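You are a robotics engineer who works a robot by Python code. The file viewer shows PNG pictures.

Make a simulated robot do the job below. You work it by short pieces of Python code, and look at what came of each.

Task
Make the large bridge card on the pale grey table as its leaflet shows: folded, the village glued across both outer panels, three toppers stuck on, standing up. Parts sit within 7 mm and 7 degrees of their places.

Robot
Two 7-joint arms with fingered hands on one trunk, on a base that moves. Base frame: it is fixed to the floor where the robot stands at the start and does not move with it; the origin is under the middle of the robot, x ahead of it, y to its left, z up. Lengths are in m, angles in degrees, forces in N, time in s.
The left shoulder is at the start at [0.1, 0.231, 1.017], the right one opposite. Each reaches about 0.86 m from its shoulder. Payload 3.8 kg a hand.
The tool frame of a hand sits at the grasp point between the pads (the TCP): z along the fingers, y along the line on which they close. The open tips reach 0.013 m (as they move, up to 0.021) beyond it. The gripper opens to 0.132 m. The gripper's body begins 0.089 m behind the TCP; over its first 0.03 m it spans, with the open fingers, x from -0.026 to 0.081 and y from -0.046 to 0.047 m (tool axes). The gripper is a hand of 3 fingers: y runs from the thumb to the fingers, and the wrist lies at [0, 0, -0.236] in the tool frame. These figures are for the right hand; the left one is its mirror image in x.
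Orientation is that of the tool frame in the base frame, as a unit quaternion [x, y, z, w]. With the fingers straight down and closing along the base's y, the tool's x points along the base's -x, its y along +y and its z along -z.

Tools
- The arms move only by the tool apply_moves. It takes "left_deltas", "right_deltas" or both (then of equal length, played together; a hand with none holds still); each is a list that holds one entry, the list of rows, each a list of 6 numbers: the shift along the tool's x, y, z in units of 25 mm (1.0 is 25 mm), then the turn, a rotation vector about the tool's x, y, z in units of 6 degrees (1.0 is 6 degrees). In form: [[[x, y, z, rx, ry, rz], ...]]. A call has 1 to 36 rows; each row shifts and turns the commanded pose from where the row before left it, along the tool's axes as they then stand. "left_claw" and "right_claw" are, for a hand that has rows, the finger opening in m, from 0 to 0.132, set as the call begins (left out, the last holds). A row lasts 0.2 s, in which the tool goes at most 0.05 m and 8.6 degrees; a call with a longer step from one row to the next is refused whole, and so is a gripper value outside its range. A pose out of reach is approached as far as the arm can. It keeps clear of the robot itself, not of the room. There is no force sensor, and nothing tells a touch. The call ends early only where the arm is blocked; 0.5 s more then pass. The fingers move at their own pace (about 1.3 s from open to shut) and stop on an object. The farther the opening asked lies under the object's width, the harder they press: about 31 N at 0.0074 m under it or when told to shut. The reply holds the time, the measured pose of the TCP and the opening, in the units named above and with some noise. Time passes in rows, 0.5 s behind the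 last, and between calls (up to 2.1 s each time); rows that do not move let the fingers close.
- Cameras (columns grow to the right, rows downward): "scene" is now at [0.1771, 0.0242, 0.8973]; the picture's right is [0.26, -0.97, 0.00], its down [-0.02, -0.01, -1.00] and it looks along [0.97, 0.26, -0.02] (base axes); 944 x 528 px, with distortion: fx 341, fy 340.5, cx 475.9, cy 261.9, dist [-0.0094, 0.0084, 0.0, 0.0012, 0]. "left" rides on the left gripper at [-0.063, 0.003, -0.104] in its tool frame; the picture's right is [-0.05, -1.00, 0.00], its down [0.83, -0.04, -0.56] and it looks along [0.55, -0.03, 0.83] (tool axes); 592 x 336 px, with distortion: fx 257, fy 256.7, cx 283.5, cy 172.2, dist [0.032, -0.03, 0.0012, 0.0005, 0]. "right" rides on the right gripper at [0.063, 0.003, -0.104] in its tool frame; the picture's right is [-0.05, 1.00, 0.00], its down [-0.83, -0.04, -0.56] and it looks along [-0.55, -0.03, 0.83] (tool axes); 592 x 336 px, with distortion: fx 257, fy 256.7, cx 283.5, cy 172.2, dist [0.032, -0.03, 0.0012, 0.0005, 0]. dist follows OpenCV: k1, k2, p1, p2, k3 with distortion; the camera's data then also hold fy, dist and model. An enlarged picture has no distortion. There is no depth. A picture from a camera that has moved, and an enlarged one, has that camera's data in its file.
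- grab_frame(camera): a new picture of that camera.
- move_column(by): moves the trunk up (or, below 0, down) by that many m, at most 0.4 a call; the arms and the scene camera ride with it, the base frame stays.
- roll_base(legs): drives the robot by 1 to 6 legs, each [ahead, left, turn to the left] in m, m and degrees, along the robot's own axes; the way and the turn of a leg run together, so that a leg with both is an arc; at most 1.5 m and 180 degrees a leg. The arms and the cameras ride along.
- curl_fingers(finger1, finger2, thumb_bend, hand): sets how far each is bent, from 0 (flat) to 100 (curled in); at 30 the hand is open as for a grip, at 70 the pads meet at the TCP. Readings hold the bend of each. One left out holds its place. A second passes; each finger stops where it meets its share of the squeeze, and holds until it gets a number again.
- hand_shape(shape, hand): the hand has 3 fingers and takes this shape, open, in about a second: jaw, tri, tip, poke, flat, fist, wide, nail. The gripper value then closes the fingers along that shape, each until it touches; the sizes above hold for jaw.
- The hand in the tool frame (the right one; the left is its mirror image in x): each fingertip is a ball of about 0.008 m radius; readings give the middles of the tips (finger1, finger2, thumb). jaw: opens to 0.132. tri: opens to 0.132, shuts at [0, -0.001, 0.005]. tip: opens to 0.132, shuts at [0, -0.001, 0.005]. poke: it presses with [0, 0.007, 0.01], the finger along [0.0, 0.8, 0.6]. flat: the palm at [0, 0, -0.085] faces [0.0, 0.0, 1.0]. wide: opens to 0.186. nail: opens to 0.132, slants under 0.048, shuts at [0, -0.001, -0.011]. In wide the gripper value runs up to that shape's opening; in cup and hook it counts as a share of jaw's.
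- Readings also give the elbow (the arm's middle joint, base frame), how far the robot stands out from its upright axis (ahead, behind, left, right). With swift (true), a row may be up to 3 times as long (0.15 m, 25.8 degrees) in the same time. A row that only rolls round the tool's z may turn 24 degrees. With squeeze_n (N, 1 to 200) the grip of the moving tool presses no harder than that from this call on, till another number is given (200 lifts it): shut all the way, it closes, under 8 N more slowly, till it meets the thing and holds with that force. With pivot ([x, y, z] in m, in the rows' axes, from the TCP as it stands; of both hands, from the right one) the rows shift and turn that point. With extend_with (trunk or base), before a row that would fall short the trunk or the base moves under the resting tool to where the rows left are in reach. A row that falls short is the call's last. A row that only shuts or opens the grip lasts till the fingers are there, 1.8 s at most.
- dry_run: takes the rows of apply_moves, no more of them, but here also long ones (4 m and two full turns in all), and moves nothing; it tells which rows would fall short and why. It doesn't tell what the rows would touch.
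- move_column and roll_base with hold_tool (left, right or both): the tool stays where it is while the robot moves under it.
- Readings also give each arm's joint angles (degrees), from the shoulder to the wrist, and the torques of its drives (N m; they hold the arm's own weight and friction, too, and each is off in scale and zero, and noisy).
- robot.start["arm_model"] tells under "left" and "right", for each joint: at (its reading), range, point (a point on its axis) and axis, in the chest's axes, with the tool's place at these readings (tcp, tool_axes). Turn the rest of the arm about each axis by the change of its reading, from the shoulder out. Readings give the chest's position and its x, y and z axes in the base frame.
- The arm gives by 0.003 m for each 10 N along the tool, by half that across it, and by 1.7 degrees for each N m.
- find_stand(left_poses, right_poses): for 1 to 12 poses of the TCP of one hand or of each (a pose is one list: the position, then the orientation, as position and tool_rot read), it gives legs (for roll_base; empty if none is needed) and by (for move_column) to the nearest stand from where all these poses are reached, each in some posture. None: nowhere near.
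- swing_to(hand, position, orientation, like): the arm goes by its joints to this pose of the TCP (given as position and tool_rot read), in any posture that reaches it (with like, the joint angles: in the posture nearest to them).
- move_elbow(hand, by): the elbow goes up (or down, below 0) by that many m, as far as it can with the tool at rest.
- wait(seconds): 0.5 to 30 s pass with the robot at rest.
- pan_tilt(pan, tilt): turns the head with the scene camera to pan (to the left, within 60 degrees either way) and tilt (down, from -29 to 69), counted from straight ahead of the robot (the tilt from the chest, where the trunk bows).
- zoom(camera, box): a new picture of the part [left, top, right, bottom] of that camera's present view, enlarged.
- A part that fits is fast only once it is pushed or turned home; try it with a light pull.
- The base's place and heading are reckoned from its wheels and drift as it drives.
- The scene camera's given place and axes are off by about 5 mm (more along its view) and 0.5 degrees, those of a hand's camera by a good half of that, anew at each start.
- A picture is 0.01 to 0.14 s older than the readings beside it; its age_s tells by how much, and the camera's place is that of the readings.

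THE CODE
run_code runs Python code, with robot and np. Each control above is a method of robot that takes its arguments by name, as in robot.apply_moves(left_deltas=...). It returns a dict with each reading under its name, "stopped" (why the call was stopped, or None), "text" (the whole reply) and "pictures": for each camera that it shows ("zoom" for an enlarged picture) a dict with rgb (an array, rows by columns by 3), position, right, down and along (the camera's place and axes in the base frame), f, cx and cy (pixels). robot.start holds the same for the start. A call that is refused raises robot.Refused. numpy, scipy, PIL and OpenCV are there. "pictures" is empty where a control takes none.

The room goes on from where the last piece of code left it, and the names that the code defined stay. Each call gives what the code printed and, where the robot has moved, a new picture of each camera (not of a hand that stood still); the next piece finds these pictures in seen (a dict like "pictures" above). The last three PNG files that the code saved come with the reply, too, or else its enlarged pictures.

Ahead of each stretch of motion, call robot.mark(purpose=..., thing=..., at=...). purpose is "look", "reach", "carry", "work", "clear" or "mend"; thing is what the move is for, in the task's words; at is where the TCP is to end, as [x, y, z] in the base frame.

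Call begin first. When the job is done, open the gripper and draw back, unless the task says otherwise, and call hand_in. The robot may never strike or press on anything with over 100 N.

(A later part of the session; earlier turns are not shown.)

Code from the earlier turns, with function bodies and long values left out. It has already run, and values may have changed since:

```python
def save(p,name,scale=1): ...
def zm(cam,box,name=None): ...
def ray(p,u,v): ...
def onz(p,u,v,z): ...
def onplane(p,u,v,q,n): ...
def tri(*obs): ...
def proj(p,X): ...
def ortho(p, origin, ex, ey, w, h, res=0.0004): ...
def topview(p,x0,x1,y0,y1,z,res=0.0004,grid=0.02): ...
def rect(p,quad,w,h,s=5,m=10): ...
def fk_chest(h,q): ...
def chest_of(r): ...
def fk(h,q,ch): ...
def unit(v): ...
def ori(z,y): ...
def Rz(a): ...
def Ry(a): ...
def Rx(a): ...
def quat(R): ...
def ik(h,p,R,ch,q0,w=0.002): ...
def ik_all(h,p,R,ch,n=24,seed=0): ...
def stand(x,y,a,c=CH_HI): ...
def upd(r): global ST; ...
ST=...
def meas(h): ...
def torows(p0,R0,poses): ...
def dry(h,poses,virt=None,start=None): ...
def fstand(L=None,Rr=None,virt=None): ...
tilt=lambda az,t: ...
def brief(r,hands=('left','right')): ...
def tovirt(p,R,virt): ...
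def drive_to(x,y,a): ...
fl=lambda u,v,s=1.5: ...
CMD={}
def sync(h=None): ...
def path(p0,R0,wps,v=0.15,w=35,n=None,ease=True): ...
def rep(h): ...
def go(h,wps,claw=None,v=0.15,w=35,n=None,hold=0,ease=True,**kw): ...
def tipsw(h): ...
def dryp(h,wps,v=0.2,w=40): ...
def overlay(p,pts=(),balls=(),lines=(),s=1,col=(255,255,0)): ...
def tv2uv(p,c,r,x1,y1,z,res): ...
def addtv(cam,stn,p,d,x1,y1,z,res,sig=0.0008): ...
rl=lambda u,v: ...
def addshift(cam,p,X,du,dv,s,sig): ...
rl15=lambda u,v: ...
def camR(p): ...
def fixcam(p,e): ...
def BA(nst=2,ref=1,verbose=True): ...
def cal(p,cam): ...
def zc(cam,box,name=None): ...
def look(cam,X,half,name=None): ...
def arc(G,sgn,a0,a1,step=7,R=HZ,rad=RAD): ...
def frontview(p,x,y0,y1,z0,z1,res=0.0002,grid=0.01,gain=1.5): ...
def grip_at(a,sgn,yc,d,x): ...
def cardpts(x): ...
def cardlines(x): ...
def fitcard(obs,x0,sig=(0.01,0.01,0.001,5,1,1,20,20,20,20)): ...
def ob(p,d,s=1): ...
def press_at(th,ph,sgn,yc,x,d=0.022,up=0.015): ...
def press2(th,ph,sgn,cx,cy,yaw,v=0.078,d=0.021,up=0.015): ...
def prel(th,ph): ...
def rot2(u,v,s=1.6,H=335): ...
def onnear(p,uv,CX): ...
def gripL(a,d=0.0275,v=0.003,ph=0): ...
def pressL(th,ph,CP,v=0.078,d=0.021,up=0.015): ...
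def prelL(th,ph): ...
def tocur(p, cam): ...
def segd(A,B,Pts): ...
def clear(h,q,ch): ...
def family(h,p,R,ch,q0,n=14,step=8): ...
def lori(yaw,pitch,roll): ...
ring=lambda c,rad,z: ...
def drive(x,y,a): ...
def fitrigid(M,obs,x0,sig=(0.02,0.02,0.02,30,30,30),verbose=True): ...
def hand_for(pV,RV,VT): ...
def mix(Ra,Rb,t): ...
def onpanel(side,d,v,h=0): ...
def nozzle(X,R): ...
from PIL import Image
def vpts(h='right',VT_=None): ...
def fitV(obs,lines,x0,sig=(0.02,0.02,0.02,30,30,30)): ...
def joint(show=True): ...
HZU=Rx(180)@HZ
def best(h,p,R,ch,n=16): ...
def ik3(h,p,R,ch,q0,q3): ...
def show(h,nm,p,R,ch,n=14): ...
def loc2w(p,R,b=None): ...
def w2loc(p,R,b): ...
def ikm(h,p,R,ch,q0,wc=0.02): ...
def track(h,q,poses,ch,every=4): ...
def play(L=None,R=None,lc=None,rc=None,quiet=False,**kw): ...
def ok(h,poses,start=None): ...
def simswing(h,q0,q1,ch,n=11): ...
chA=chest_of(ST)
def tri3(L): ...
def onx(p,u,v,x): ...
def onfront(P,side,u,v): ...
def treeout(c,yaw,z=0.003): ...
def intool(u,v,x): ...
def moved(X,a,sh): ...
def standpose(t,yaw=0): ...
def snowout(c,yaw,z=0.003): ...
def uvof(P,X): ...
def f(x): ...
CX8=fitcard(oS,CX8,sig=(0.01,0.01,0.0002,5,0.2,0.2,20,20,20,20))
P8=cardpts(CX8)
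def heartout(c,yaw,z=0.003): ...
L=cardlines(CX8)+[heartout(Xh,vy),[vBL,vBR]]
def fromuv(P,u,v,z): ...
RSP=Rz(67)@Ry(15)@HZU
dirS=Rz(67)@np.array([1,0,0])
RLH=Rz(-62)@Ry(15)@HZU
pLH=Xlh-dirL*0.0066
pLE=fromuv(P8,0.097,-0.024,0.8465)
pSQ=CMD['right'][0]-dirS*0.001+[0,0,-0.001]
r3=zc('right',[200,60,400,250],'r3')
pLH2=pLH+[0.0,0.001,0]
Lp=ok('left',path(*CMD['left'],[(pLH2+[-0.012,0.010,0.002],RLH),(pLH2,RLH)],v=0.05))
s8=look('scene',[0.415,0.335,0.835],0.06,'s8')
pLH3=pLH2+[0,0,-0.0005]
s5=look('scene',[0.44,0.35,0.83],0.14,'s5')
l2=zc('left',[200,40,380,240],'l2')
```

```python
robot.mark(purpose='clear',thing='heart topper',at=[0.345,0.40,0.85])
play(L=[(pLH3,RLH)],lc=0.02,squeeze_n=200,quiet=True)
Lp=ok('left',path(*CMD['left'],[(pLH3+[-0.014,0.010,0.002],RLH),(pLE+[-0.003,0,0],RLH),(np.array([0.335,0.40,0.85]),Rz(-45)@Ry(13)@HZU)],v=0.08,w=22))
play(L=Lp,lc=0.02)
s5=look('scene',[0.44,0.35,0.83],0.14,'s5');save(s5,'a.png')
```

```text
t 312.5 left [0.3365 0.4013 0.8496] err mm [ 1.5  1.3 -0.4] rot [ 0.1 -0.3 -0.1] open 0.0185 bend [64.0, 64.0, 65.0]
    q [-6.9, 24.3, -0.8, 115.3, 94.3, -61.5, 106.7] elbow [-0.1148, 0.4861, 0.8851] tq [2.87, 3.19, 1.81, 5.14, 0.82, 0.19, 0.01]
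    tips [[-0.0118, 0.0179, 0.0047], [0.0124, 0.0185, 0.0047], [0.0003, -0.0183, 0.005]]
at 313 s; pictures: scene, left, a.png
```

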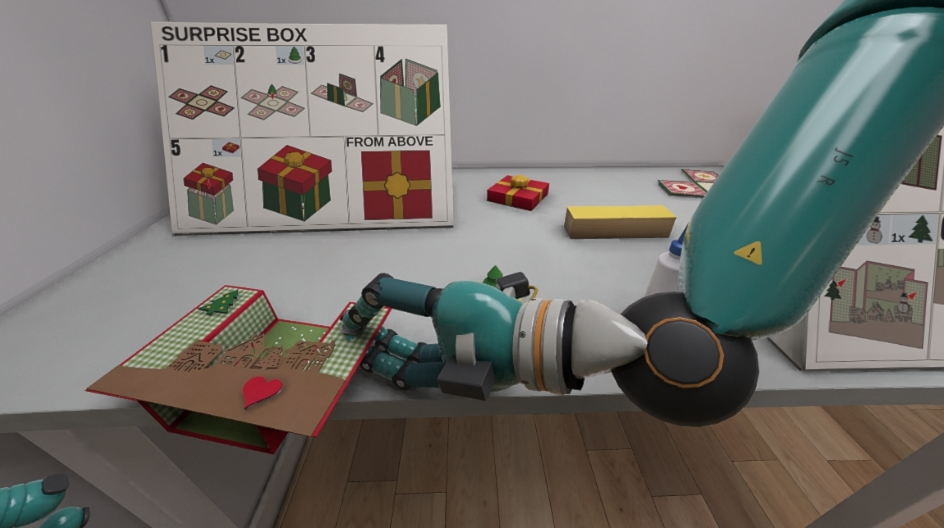

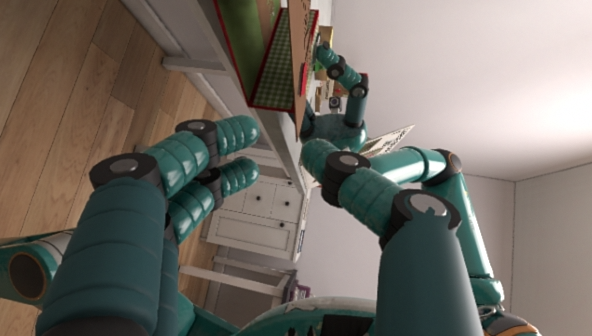

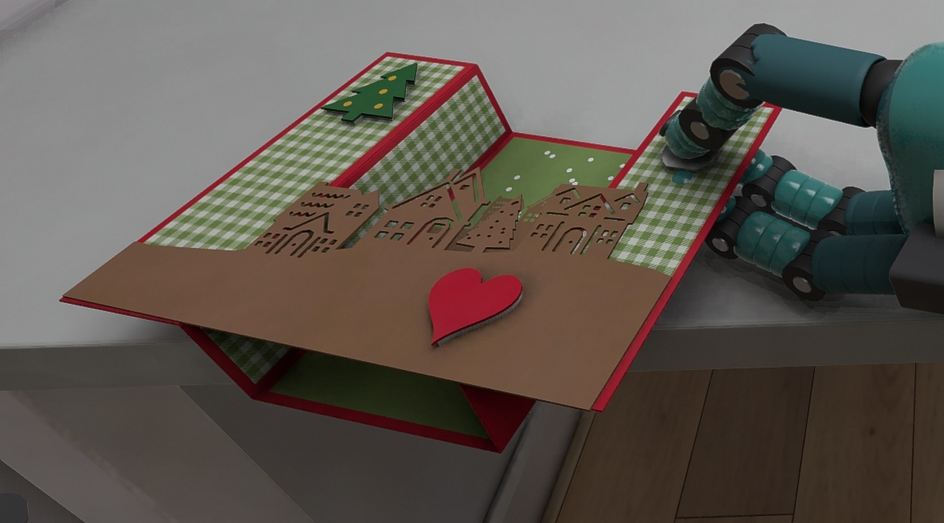

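```python
oS=ob(s5,{'f0':(385,52),'f1':(477,64),'f2':(512,131),'n2':(252,398),'n3':(500,452),'f4':(681,92),'n5':(604,411),'n0':(59,300)})
CX9=fitcard(oS,CX8,sig=(0.01,0.01,0.002,5,2,2,20,20,20,20));P9=cardpts(CX9);cy=CX9[3]
print({k:uvof(P9,onz(s5,*uv,z)) for k,(uv,z) in {'heart point':((433,345),0.8448),'notch':((484,283),0.8446),'tree tip':((417,63),0.843),'vBL':((63,296),0.8422),'vBR':((592,407),0.8415)}.items()})
p0,R0=CMD['right']
def Rs_(t,un,yaw=0): return Rz(cy+yaw)@Ry(-t)@Rx(un)@Rz(-cy)@R0
print(Rs_(0,13)[:,2],Rs_(90,13,-10).round(2))
w1=[(p0+[0.002,0.001,0.012],Rs_(0,5)),(p0+[0.014,0.008,0.032],Rs_(0,13))]
w2=[(np.array([0.52,0.305,0.90]),Rs_(22,13,-2))]
w3=[(np.array([0.52,0.305,0.917]),Rs_(55,13,-6)),(np.array([0.515,0.303,0.912]),Rs_(90,13,-10))]
seq=path(p0,R0,w1+w2+w3+[(np.array([0.515,0.303,0.897]),Rs_(90,13,-10))],v=0.06,w=25);print(len(seq))
print(dry('right',seq[:36],start=CMD['right']))
q=np.array(ST['right_joint angles'])
for i,(p,R) in enumerate(seq):
    q,e=ikm('right',p,R,chA,q);pts=fk('right',q,chA)[2]
    if i%3==0 or i==len(seq)-1: print(p.round(3),q.round(0),'el',pts[3].round(2),'wr',pts[5].round(3),'cam',(p+R@np.array([0.07,0,-0.104])).round(3),'clr %.3f'%clear('right',q,chA))
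```

```text
card [  0.402    0.372    0.801  -12.3461   0.4548   0.5587  84.1903  84.7238  88.6258  87.9983] res mm [0.3 0.1 0.1 0.1 0.1 0.2 0.1 0.3]
{'heart point': array([127.7,   5.4]), 'notch': array([127.6,  26.5]), 'tree tip': array([ 25.2, 118. ]), 'vBL': array([3.8, 0.3]), 'vBR': array([180.3,  -1. ])}
[ 0.3847  0.9222 -0.0386] [[-0.03  0.91  0.41]
 [-0.18 -0.41  0.89]
 [ 0.98 -0.05  0.18]]
25
every row is in reach
right fingertips at the last pose, as now bent (base frame): [[0.525, 0.302, 0.91], [0.526, 0.307, 0.886], [0.51, 0.311, 0.899]]
[0.479 0.277 0.846] [  76.   49. -121.  117.  -55.  -59.  -48.] el [ 0.5  -0.11  1.12] wr [0.389 0.065 0.901] cam [0.504 0.156 0.87 ] clr 0.042
[0.492 0.284 0.874] [  73.   49. -119.  112.  -66.  -64.  -39.] el [ 0.49 -0.12  1.1 ] wr [0.401 0.066 0.884] cam [0.516 0.161 0.875] clr 0.039
[0.514 0.3   0.893] [  76.   47. -119.  110.  -64.  -65.  -51.] el [ 0.5  -0.1   1.11] wr [0.417 0.085 0.892] cam [0.534 0.177 0.906] clr 0.040
[0.52  0.305 0.905] [  78.   46. -120.  110.  -64.  -69.  -64.] el [ 0.5  -0.09  1.12] wr [0.419 0.091 0.894] cam [0.532 0.183 0.93 ] clr 0.042
[0.52  0.305 0.914] [  79.   45. -121.  110.  -64.  -72.  -78.] el [ 0.5  -0.08  1.12] wr [0.417 0.093 0.893] cam [0.521 0.185 0.949] clr 0.043
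[0.52  0.305 0.917] [  79.   43. -123.  108.  -65.  -76.  -91.] el [ 0.5  -0.08  1.12] wr [0.417 0.094 0.887] cam [0.508 0.188 0.96 ] clr 0.045
[0.518 0.304 0.916] [  80.   42. -125.  107.  -66.  -78. -104.] el [ 0.5  -0.07  1.12] wr [0.417 0.093 0.88 ] cam [0.492 0.191 0.965] clr 0.047
[0.515 0.303 0.913] [  80.   40. -127.  106.  -67.  -81. -117.] el [ 0.5  -0.06  1.12] wr [0.417 0.092 0.872] cam [0.474 0.196 0.964] clr 0.050
[0.515 0.303 0.897] [  78.   39. -127.  102.  -68.  -81. -120.] el [ 0.5  -0.06  1.1 ] wr [0.418 0.092 0.855] cam [0.47  0.197 0.947] clr 0.047
at 313 s; pictures: scene
```

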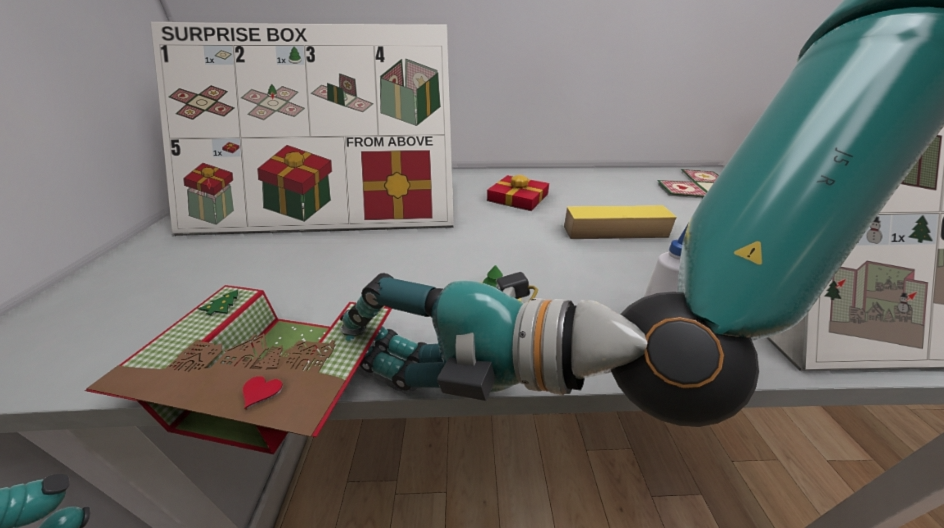

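```python
robot.mark(purpose='carry',thing='card, to stand it up',at=[0.515,0.303,0.897])
sq=path(p0,R0,w1+w2,v=0.05,w=20)
k=next(i for i,(p,R) in enumerate(sq) if p[2]>=p0[2]+0.028);print(len(sq),k)
play(R=sq[:k+1],rc=0,squeeze_n=6,quiet=True)
sa=look('scene',[0.45,0.35,0.86],0.15,'sa');save(sa,'b.png')
play(R=sq[k+1:],rc=0,squeeze_n=9)
s5=look('scene',[0.49,0.37,0.875],0.15,'s5');save(s5,'a.png')
```

```text
12 4
t 316.0 right [0.521  0.3051 0.9002] err mm [1.  0.1 0.2] rot [-0.1  0.1 -0.2] open 0.0 bend [70.0, 70.0, 70.0]
    q [77.4, 46.3, -119.2, 109.1, -64.0, -66.8, -57.5] elbow [0.498, -0.0922, 1.1152] tq [11.28, 5.95, 4.03, 0.74, -0.64, -0.9, 0.02]
    tips [[0.0127, 0.0086, 0.0042], [-0.0125, 0.0073, 0.0053], [0.0004, -0.0075, 0.0037]]
at 316 s; pictures: scene, right, b.png, a.png
```

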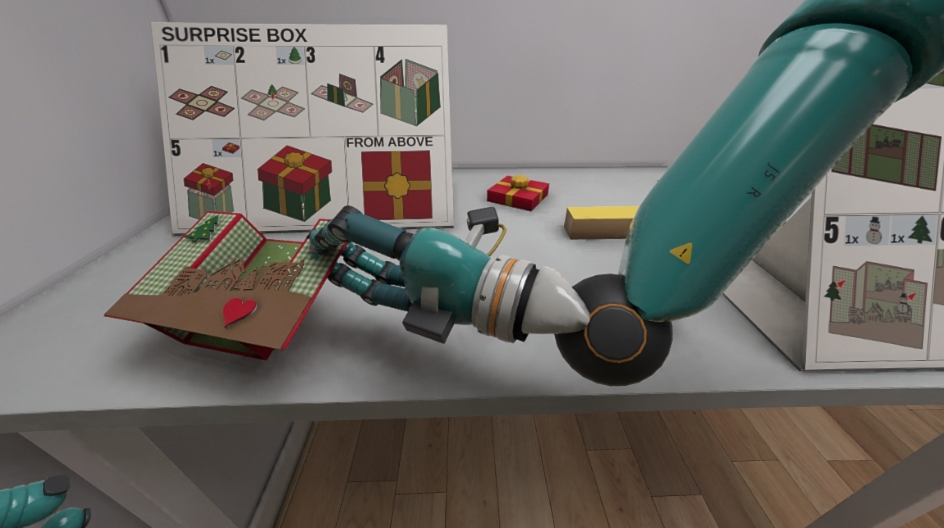

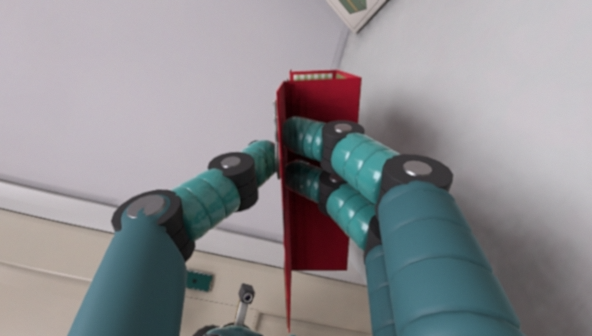

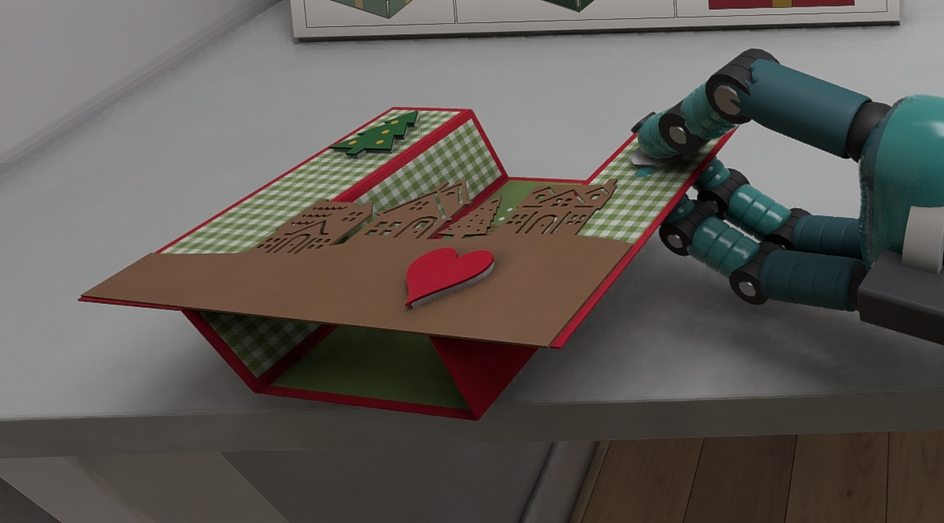

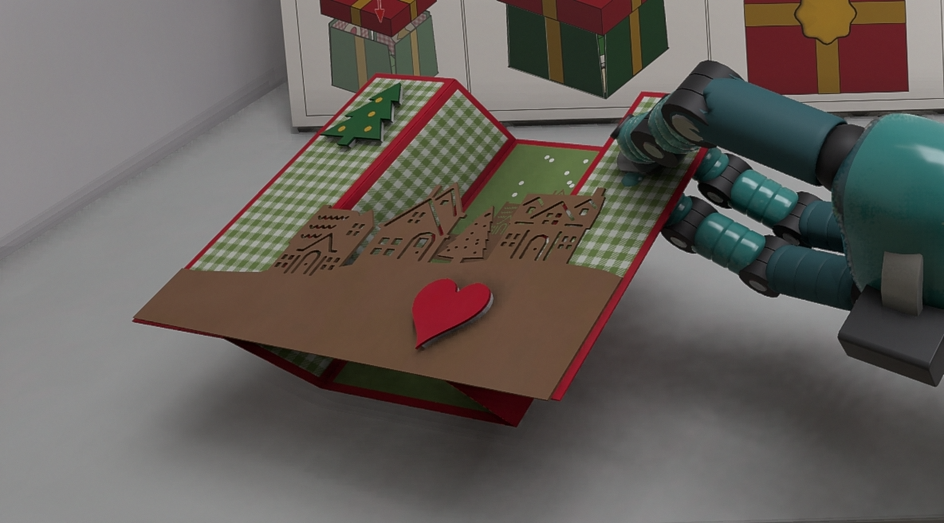

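```python
import inspect
print(meas('right'))
print(w3)
print(CMD)
p=robot.grab_frame(camera='scene')['pictures']['scene']
save(p,'a.png',1.5)
q=robot.grab_frame(camera='right')['pictures']['right']
save(q,'b.png',2)
```

```text
(array([0.521 , 0.3051, 0.9002]), array([[ 0.8529,  0.309 ,  0.4209],
       [-0.4064, -0.1133,  0.9066],
       [ 0.3278, -0.9443,  0.0289]]))
[(array([0.52 , 0.305, 0.917]), array([[ 0.5107,  0.7406,  0.4367],
       [-0.3591, -0.2778,  0.891 ],
       [ 0.7812, -0.6118,  0.1241]])), (array([0.515, 0.303, 0.912]), array([[-0.03  ,  0.9118,  0.4095],
       [-0.1824, -0.4078,  0.8946],
       [ 0.9828, -0.0478,  0.1786]]))]
{'left': (array([0.335, 0.4  , 0.85 ]), array([[-0.7071, -0.1591,  0.689 ],
       [-0.7071,  0.1591, -0.689 ],
       [ 0.    , -0.9744, -0.225 ]])), 'right': (array([0.52 , 0.305, 0.9  ]), array([[ 0.8532,  0.3118,  0.418 ],
       [-0.4042, -0.1113,  0.9079],
       [ 0.3296, -0.9436,  0.0311]]))}
at 316 s; pictures: a.png, b.png
```

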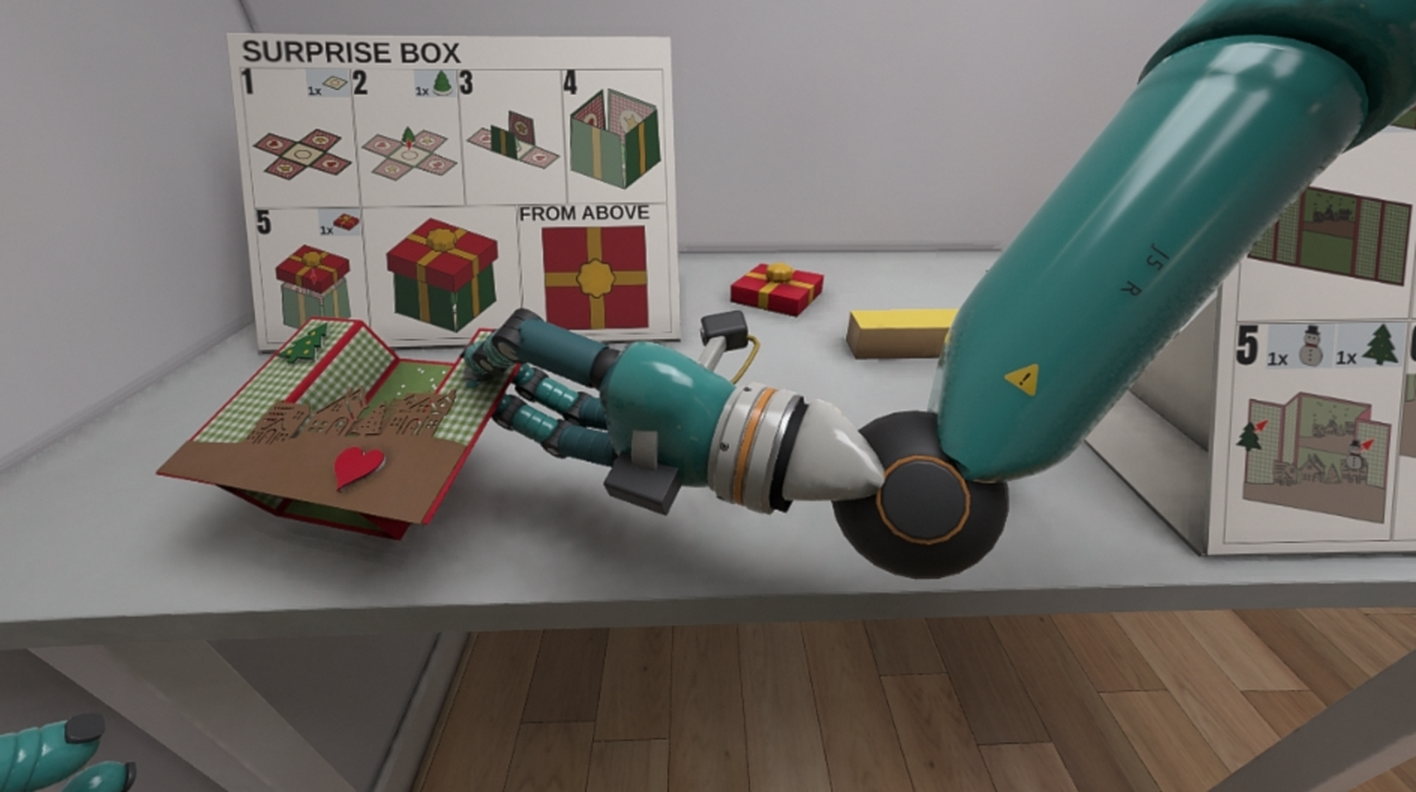

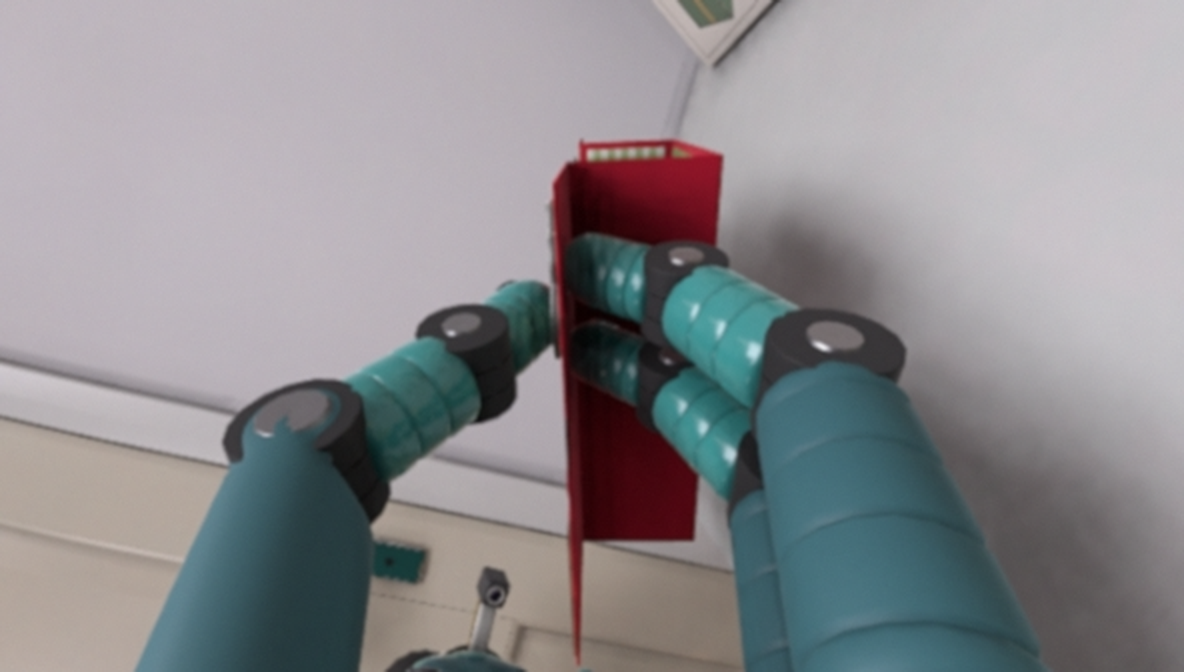

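```python
robot.mark(purpose='carry',thing='card, to stand it up',at=[0.515,0.303,0.897])
ok('right',w3)
r=go('right',w3,claw=0,v=0.06,w=25,squeeze_n=9)
print(meas('right'))
p=robot.grab_frame(camera='scene')['pictures']['scene']
save(p,'a.png',1.5)
z=look('scene',np.array([0.52,0.36,0.86]),0.13,'b.png')
```

```text
t 319.7 right [0.5156 0.3034 0.9125] err mm [0.6 0.4 0.5] rot [ 0.   0.2 -0. ] open 0.0 bend [70.0, 70.0, 70.0]
    q [78.6, 41.7, -124.6, 105.5, -68.4, -78.6, -121.0] elbow [0.4997, -0.0712, 1.109] tq [10.89, 5.93, 3.16, 0.42, -0.63, -1.09, 0.02]
    tips [[0.0127, 0.0086, 0.0042], [-0.0125, 0.0073, 0.0053], [0.0004, -0.0075, 0.0037]]
(array([0.5156, 0.3034, 0.9125]), array([[-0.0263,  0.9113,  0.4108],
       [-0.1827, -0.4084,  0.8943],
       [ 0.9828, -0.0516,  0.1773]]))
at 320 s; pictures: scene, right, a.png
```

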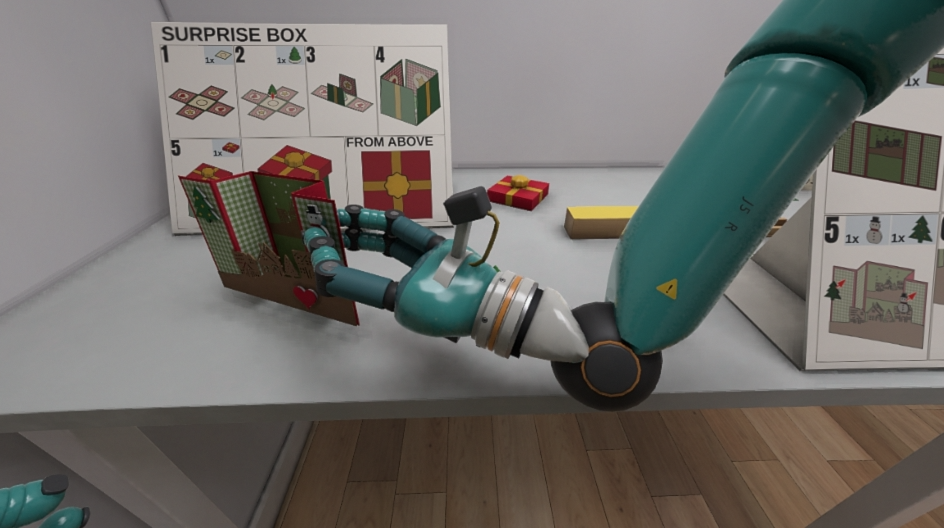

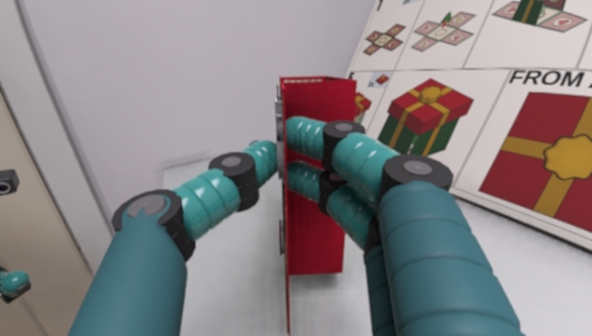

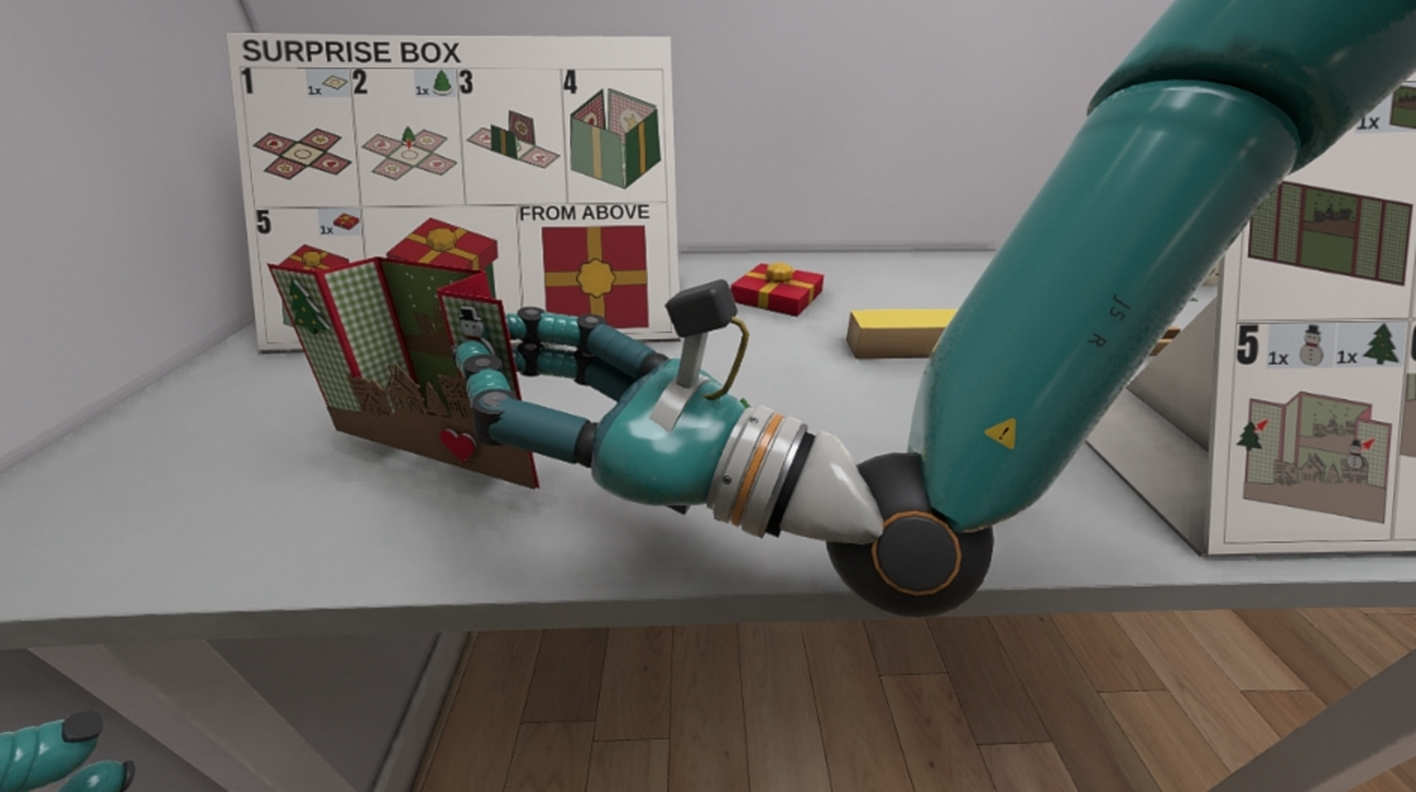

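```python
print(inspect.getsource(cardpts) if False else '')
print(CX9)
print(cardpts(CX9))
Z1=zc('scene',[165,160,375,335],'a.png')
print(Z1['rgb'].shape)
Z2=zc('right',[230,60,400,336],'b.png')
print(Z2['rgb'].shape)
import PIL.Image as I
I.fromarray(Z1['rgb']).save('a.png'); I.fromarray(Z2['rgb']).save('b.png')
```

```text
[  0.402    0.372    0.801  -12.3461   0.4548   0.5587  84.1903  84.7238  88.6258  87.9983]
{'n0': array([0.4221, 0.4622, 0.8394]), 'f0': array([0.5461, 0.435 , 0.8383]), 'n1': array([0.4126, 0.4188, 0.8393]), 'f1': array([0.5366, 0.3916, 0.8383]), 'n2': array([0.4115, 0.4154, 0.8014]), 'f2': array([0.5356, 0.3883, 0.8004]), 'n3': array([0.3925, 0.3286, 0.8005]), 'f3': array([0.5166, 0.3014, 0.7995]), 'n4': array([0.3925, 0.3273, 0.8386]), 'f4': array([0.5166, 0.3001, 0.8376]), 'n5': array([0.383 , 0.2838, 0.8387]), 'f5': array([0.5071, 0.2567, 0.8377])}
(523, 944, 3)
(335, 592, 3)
at 320 s; pictures: a.png, b.png
```

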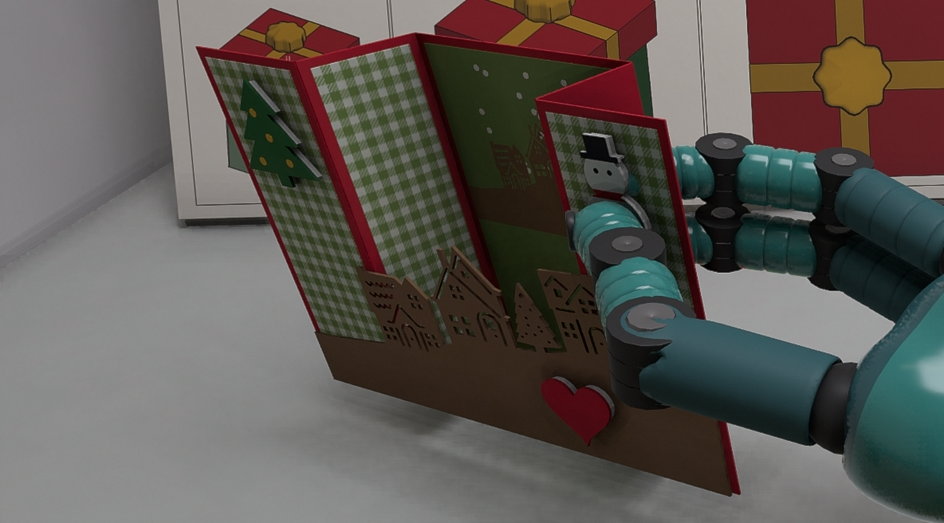

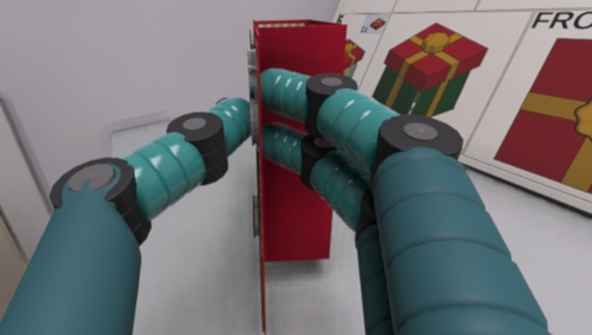

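```python
from scipy.optimize import least_squares
from scipy.spatial.transform import Rotation as Rot
def projp(p,X):
    X=np.asarray(X,float)-np.asarray(p['position'])
    a=X@np.asarray(p['along']); 
    return np.array([p['cx']+p['f']*(X@np.asarray(p['right']))/a, p['cy']+p['f']*(X@np.asarray(p['down']))/a])
def locpts(ang):
    return cardpts(np.array([0,0,0,0,0,0,*ang]))
print(locpts([90,90,90,90]))
print({k:Z1[k] for k in Z1 if k!='rgb'})
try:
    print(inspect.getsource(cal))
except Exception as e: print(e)
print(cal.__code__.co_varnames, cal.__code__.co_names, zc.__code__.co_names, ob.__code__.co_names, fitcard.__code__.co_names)
```

```text
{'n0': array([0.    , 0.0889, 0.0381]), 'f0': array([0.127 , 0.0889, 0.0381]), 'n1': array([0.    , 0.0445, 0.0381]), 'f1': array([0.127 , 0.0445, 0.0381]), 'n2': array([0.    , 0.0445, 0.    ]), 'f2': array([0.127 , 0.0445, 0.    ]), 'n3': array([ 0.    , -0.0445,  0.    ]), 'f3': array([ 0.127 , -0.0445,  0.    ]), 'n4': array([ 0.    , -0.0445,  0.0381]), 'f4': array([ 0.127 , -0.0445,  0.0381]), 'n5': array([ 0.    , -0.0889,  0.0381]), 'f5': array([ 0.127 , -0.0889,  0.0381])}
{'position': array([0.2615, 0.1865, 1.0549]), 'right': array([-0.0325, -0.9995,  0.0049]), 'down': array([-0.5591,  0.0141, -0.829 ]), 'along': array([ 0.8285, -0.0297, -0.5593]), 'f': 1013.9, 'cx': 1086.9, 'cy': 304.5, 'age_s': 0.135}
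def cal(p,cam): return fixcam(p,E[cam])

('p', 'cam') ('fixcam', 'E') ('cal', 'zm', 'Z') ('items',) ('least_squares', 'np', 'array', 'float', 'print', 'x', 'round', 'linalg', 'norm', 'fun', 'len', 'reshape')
at 320 s; pictures: none, as the robot has not moved
```

```python
def fitgen(obs,p0,Rm0,ang0,sa=5):
    def model(x):
        Rm=Rot.from_rotvec(np.radians(x[3:6])).as_matrix()@Rm0
        L=locpts(x[6:10])
        return {k:x[:3]+Rm@v for k,v in L.items()},Rm
    def f(x):
        P,_=model(x); r=[]
        for p,d,s in obs:
            for k,uv in d.items():
                r+=list((projp(p,P[k])-np.array(uv))/s)
        r+=list((x[6:10]-np.array(ang0))/sa)
        return np.array(r)
    s=least_squares(f,np.r_[p0,0,0,0,ang0],x_scale=[.001]*3+[1]*7)
    P,Rm=model(s.x)
    print('x',s.x.round(4)); print('res',s.fun.round(1))
    print('up axis (card v)',Rm[:,0].round(4),'left axis',Rm[:,1].round(4),'front',Rm[:,2].round(4))
    for k in sorted(P): print(k,P[k].round(4))
    return s.x,Rm,P
Rm0=Rz(-22.35)@Ry(-90)
print(Rm0)
d1=dict(f0=(197,47),f1=(297,61),f2=(416,33),f3=(631,62),f4=(537,98),f5=(665,119),n5=(740,493),n0=(336,378))
d2=dict(f3=(345,24),n3=(330,258),n4=(266,262))
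xa,Rma,Pa=fitgen([(Z1,d1,1.5)],[0.57,0.35,0.815],Rm0,[86,86,88,88])
print()
xb,Rmb,Pb=fitgen([(Z1,d1,1.5),(Z2,d2,1.5)],[0.57,0.35,0.815],Rm0,[86,86,88,88])
pr,Rr=meas('right')
print('uv of TCP',Rmb.T@(pr-Pb['n0']), Rma.T@(pr-Pa['n0']))
```

```text
[[ 0.      0.3803 -0.9249]
 [-0.      0.9249  0.3803]
 [ 1.      0.      0.    ]]
x [ 0.5749  0.3601  0.8133  0.6521  4.5433  0.5112 83.88   83.6965 88.1634 86.8443]
res [-0.1 -0.6 -0.1  0.1  0.1  0.  -0.2 -0.1  0.1  0.1  0.2  0.2 -0.3 -0.3  0.4  0.6 -0.4 -0.5  0.  -0.2]
up axis (card v) [ 0.0793 -0.011   0.9968] left axis [ 0.3712  0.9283 -0.0193] front [-0.9252  0.3716  0.0777]
f0 [0.5843 0.4591 0.9411]
f1 [0.568  0.4178 0.9419]
f2 [0.6015 0.4    0.9391]
f3 [0.5685 0.3174 0.9408]
f4 [0.5328 0.3305 0.9437]
f5 [0.5154 0.2896 0.9447]
n0 [0.5743 0.4605 0.8145]
n1 [0.5579 0.4192 0.8153]
n2 [0.5914 0.4014 0.8125]
n3 [0.5584 0.3188 0.8142]
n4 [0.5228 0.3319 0.8172]
n5 [0.5053 0.291  0.8181]

x [ 0.5759  0.3602  0.8137  0.6294  4.1852  0.7826 84.9705 84.5327 88.4277 86.247 ]
res [-0.8 -0.9  0.3 -0.2 -0.7 -1.  -0.3 -1.1  0.2 -0.5 -0.5  0.1 -0.3 -1.2  1.   0.1  0.4  4.1 -0.2  1.5 -1.   2.1 -0.2 -0.3  0.1 -0.4]
up axis (card v) [ 0.0731 -0.0105  0.9973] left axis [ 0.367   0.9301 -0.0171] front [-0.9274  0.3672  0.0718]
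f0 [0.5835 0.4587 0.9415]
f1 [0.5675 0.4172 0.9423]
f2 [0.6014 0.4002 0.9396]
f3 [0.5688 0.3175 0.9411]
f4 [0.5331 0.3305 0.9439]
f5 [0.5152 0.2898 0.9448]
n0 [0.5742 0.46   0.8149]
n1 [0.5582 0.4185 0.8156]
n2 [0.5922 0.4015 0.8129]
n3 [0.5595 0.3188 0.8145]
n4 [0.5238 0.3318 0.8172]
n5 [0.506  0.2911 0.8181]
uv of TCP [ 0.0947 -0.1688  0.0038] [ 0.0948 -0.1696  0.0035]
at 320 s; pictures: none, as the robot has not moved
```

```python
Z3=zc('scene',[380,240,680,420],'a.png')
I.fromarray(Z3['rgb']).save('a.png')
I.fromarray(p['rgb']).save('c.png') if False else None
print({k:Z3[k] for k in Z3 if k!='rgb'})
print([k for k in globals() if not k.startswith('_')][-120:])
```

```text
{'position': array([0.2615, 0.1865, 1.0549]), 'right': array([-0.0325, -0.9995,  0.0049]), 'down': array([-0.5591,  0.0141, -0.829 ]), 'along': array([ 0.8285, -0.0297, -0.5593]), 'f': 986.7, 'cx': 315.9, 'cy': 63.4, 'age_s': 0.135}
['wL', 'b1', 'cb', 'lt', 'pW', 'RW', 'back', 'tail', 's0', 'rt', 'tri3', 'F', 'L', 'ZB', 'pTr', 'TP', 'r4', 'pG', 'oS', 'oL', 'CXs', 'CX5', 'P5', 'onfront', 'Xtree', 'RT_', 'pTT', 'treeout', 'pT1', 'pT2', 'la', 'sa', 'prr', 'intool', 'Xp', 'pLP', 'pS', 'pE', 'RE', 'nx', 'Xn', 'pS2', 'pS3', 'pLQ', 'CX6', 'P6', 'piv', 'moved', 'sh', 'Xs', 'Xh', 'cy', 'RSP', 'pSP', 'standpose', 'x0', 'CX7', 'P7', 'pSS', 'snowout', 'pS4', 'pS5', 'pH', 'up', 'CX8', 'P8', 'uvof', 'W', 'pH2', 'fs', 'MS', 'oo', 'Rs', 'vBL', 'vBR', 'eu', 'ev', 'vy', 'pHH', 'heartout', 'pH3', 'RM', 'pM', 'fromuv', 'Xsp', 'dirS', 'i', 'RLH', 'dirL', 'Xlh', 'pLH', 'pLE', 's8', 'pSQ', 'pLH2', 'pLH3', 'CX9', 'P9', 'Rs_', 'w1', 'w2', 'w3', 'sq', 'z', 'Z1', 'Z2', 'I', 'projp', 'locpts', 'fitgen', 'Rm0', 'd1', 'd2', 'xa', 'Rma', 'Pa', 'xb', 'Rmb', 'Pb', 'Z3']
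at 320 s; pictures: a.png
```

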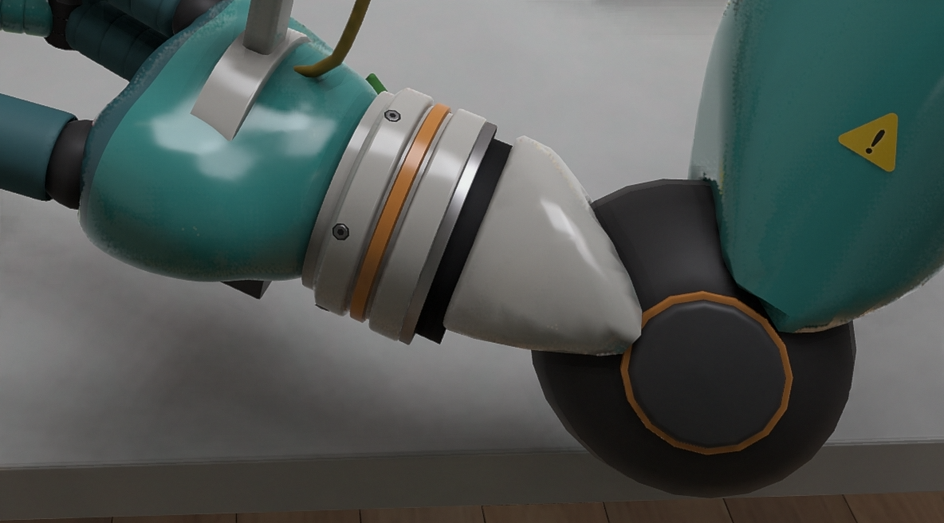

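```python
def rayof(p,uv):
    d=np.asarray(p['along'])+(uv[0]-p['cx'])/p['f']*np.asarray(p['right'])+(uv[1]-p['cy'])/p['f']*np.asarray(p['down'])
    return np.asarray(p['position']),d/np.linalg.norm(d)
def tri_(rays):
    A=np.zeros((3,3));b=np.zeros(3)
    for o,d in rays:
        M=np.eye(3)-np.outer(d,d);A+=M;b+=M@o
    X=np.linalg.solve(A,b)
    return X,[np.linalg.norm(np.cross(X-o,d)) for o,d in rays]
pS_=dict(Z3); pS_.update(f=341,cx=475.9,cy=261.9)
pa=np.array([0.521,0.3051,0.9002]);Ra=np.array([[0.8529,0.309,0.4209],[-0.4064,-0.1133,0.9066],[0.3278,-0.9443,0.0289]])
pb,Rb=meas('right')
for uv in [(665,501),(668,514),(666,497)]:
    o1,dd1=rayof(pS_,np.array(uv)/1.5); o2,dd2=rayof(Z3,(260,298))
    X,e=tri_([(Ra.T@(o1-pa),Ra.T@dd1),(Rb.T@(o2-pb),Rb.T@dd2)])
    print(uv,X,e,'world now',pb+Rb@X)
# planned pose
up=(Rma[:,0]+Rmb[:,0]);up/=np.linalg.norm(up)
ax=np.cross(up,[0,0,1]);Rc=Rot.from_rotvec(ax/np.linalg.norm(ax)*np.arcsin(np.linalg.norm(ax))).as_matrix()
Rn=Rc@CMD['right'][1]
print(Rn)
for X in [(-0.05,-0.012,-0.138),(-0.05,0.012,-0.138),(0,0,-0.236),(-0.032,0,-0.16),(-0.028,0,-0.12)]:
    print(X,np.array([0.515,0.303,0.8945])+Rn@np.array(X))
```

```text
(665, 501) [-0.0453 -0.0069 -0.1342] [np.float64(0.00048011848538611176), np.float64(0.00048041402522422307)] world now [0.4553 0.1945 0.8446]
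(668, 514) [-0.049  -0.0031 -0.135 ] [np.float64(0.0022105732700345385), np.float64(0.0022105589310941567)] world now [0.4586 0.1929 0.8406]
(666, 497) [-0.0439 -0.0082 -0.1344] [np.float64(0.00034399845332801096), np.float64(0.00034442802134123903)] world now [0.454  0.1945 0.846 ]
[[-0.1049  0.9126  0.3951]
 [-0.1719 -0.408   0.8967]
 [ 0.9795  0.0261  0.1996]]
(-0.05, -0.012, -0.138) [0.4548 0.1927 0.8177]
(-0.05, 0.012, -0.138) [0.4767 0.183  0.8183]
(0, 0, -0.236) [0.4218 0.0914 0.8474]
(-0.032, 0, -0.16) [0.4551 0.165  0.8312]
(-0.028, 0, -0.12) [0.4705 0.2002 0.8431]
at 320 s; pictures: none, as the robot has not moved
```

```python
w4=[(np.array([0.515,0.303,0.8960]),Rn)]
ok('right',w4)
r=go('right',w4,claw=0,v=0.025,w=10,squeeze_n=9)
print(meas('right'))
Z1=zc('scene',[165,170,375,345],'a.png')
Z2=zc('right',[230,60,400,336],'b.png')
I.fromarray(Z1['rgb']).save('a.png'); I.fromarray(Z2['rgb']).save('b.png')
```

```text
t 321.4 right [0.5164 0.3027 0.8974] err mm [ 1.4 -0.3  1.4] rot [ 0.1  0.2 -0.1] open 0.0 bend [70.0, 70.0, 70.0]
    q [76.5, 39.8, -125.1, 101.0, -70.9, -79.8, -122.9] elbow [0.4954, -0.0636, 1.097] tq [11.08, 5.05, 3.42, 0.6, -0.6, -1.19, -0.04]
    tips [[0.0126, 0.0084, 0.005], [-0.0125, 0.0073, 0.0053], [0.0004, -0.0075, 0.0037]]
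(array([0.5164, 0.3027, 0.8974]), array([[-0.102 ,  0.9122,  0.3968],
       [-0.1736, -0.409 ,  0.8959],
       [ 0.9795,  0.0225,  0.2001]]))
at 322 s; pictures: scene, right, a.png, b.png
```

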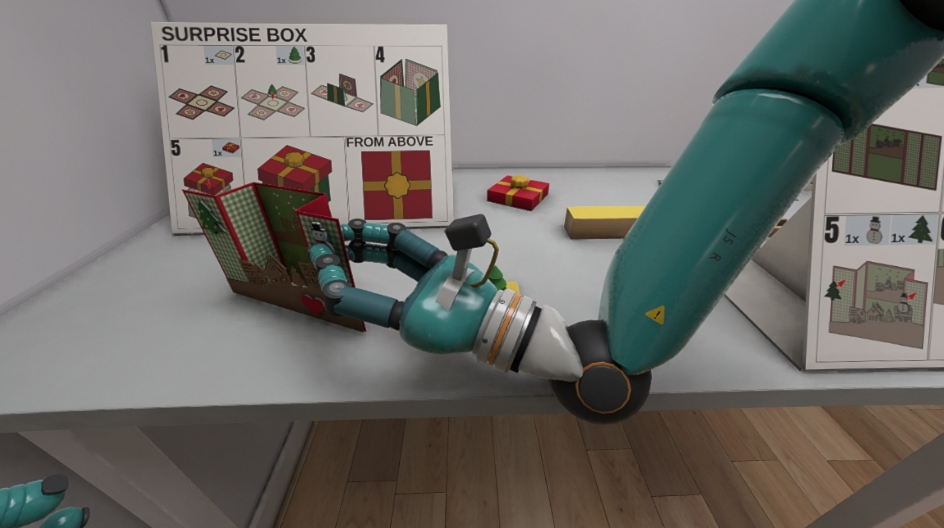

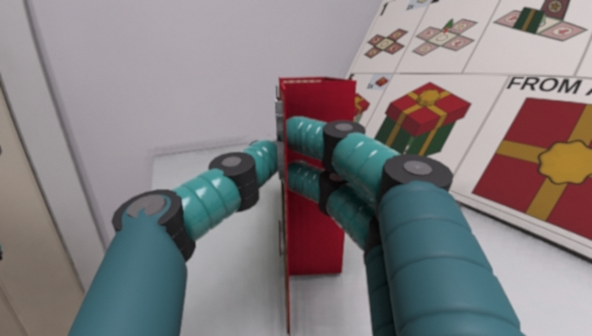

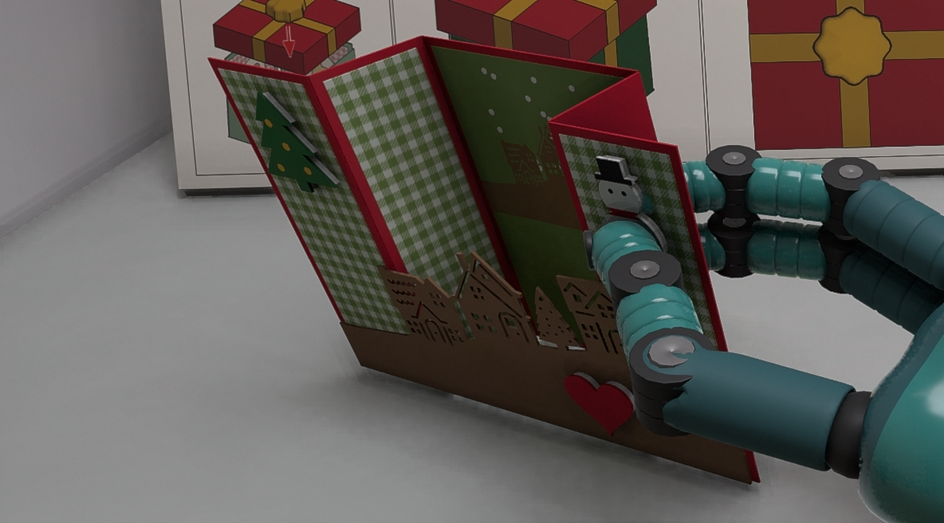

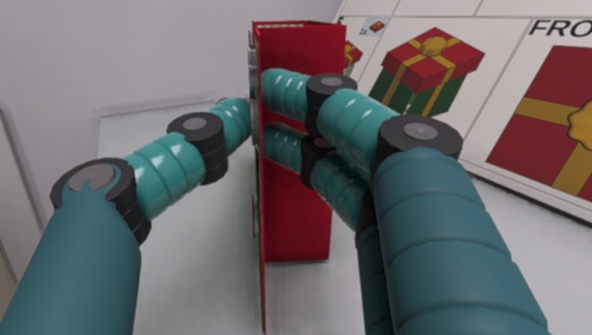

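```python
d1=dict(f0=(208,59),f1=(310,75),f2=(420,36),f3=(639,72),f4=(549,121),f5=(677,145),n5=(760,483),n0=(362,365))
d2=dict(f3=(346,26),n3=(329,259),n4=(266,262))
xa,Rma,Pa=fitgen([(Z1,d1,1.5)],[0.57,0.35,0.80],Rm0,[86,86,88,88])
xb,Rmb,Pb=fitgen([(Z1,d1,1.5),(Z2,d2,2.5)],[0.57,0.35,0.80],Rm0,[86,86,88,88])
Z3=zc('scene',[215,265,385,345],'a.png')
I.fromarray(Z3['rgb']).save('a.png')
Z4=zc('right',[260,240,370,336],'b.png')
I.fromarray(Z4['rgb']).save('b.png')
```

```text
x [ 0.5805  0.3582  0.8023  0.0472  0.2387  1.1262 85.3057 85.3448 88.8231 87.6734]
res [-0.2 -1.1 -0.4  0.8  0.8 -0.1 -0.6 -0.5  0.1 -0.3  0.4  0.7 -0.6 -0.5  0.5  1.  -0.1 -0.1  0.2 -0.1]
up axis (card v) [ 0.0042 -0.0008  1.    ] left axis [ 0.362   0.9322 -0.0008] front [-0.9322  0.362   0.0042]
f0 [0.5789 0.4577 0.9294]
f1 [0.5628 0.4162 0.9295]
f2 [0.5971 0.3996 0.9293]
f3 [0.5649 0.3167 0.9294]
f4 [0.5291 0.3298 0.9295]
f5 [0.5122 0.2887 0.9296]
n0 [0.5784 0.4578 0.8024]
n1 [0.5623 0.4163 0.8025]
n2 [0.5966 0.3997 0.8023]
n3 [0.5644 0.3168 0.8024]
n4 [0.5286 0.3299 0.8025]
n5 [0.5117 0.2888 0.8026]
x [ 0.5815  0.3586  0.8025  0.0943 -0.0377  1.4533 86.1241 86.0899 89.1662 87.253 ]
res [-0.6 -1.2 -0.   0.7  0.1 -0.7 -0.6 -1.2  0.3 -0.7 -0.   0.9 -0.9 -1.5  0.6  0.5 -0.1  3.1 -0.1  2.5 -1.3  3.1  0.   0.   0.2 -0.1]
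up axis (card v) [-0.0006 -0.0017  1.    ] left axis [0.3567 0.9342 0.0018] front [-0.9342  0.3567 -0.    ]
f0 [0.5785 0.4575 0.9296]
f1 [0.5627 0.4159 0.9296]
f2 [0.5973 0.4    0.9296]
f3 [0.5656 0.3169 0.9294]
f4 [0.5298 0.33   0.9294]
f5 [0.5125 0.289  0.9293]
n0 [0.5786 0.4577 0.8026]
n1 [0.5628 0.4161 0.8026]
n2 [0.5973 0.4002 0.8026]
n3 [0.5656 0.3171 0.8024]
n4 [0.5299 0.3302 0.8024]
n5 [0.5126 0.2892 0.8023]
at 322 s; pictures: a.png, b.png
```

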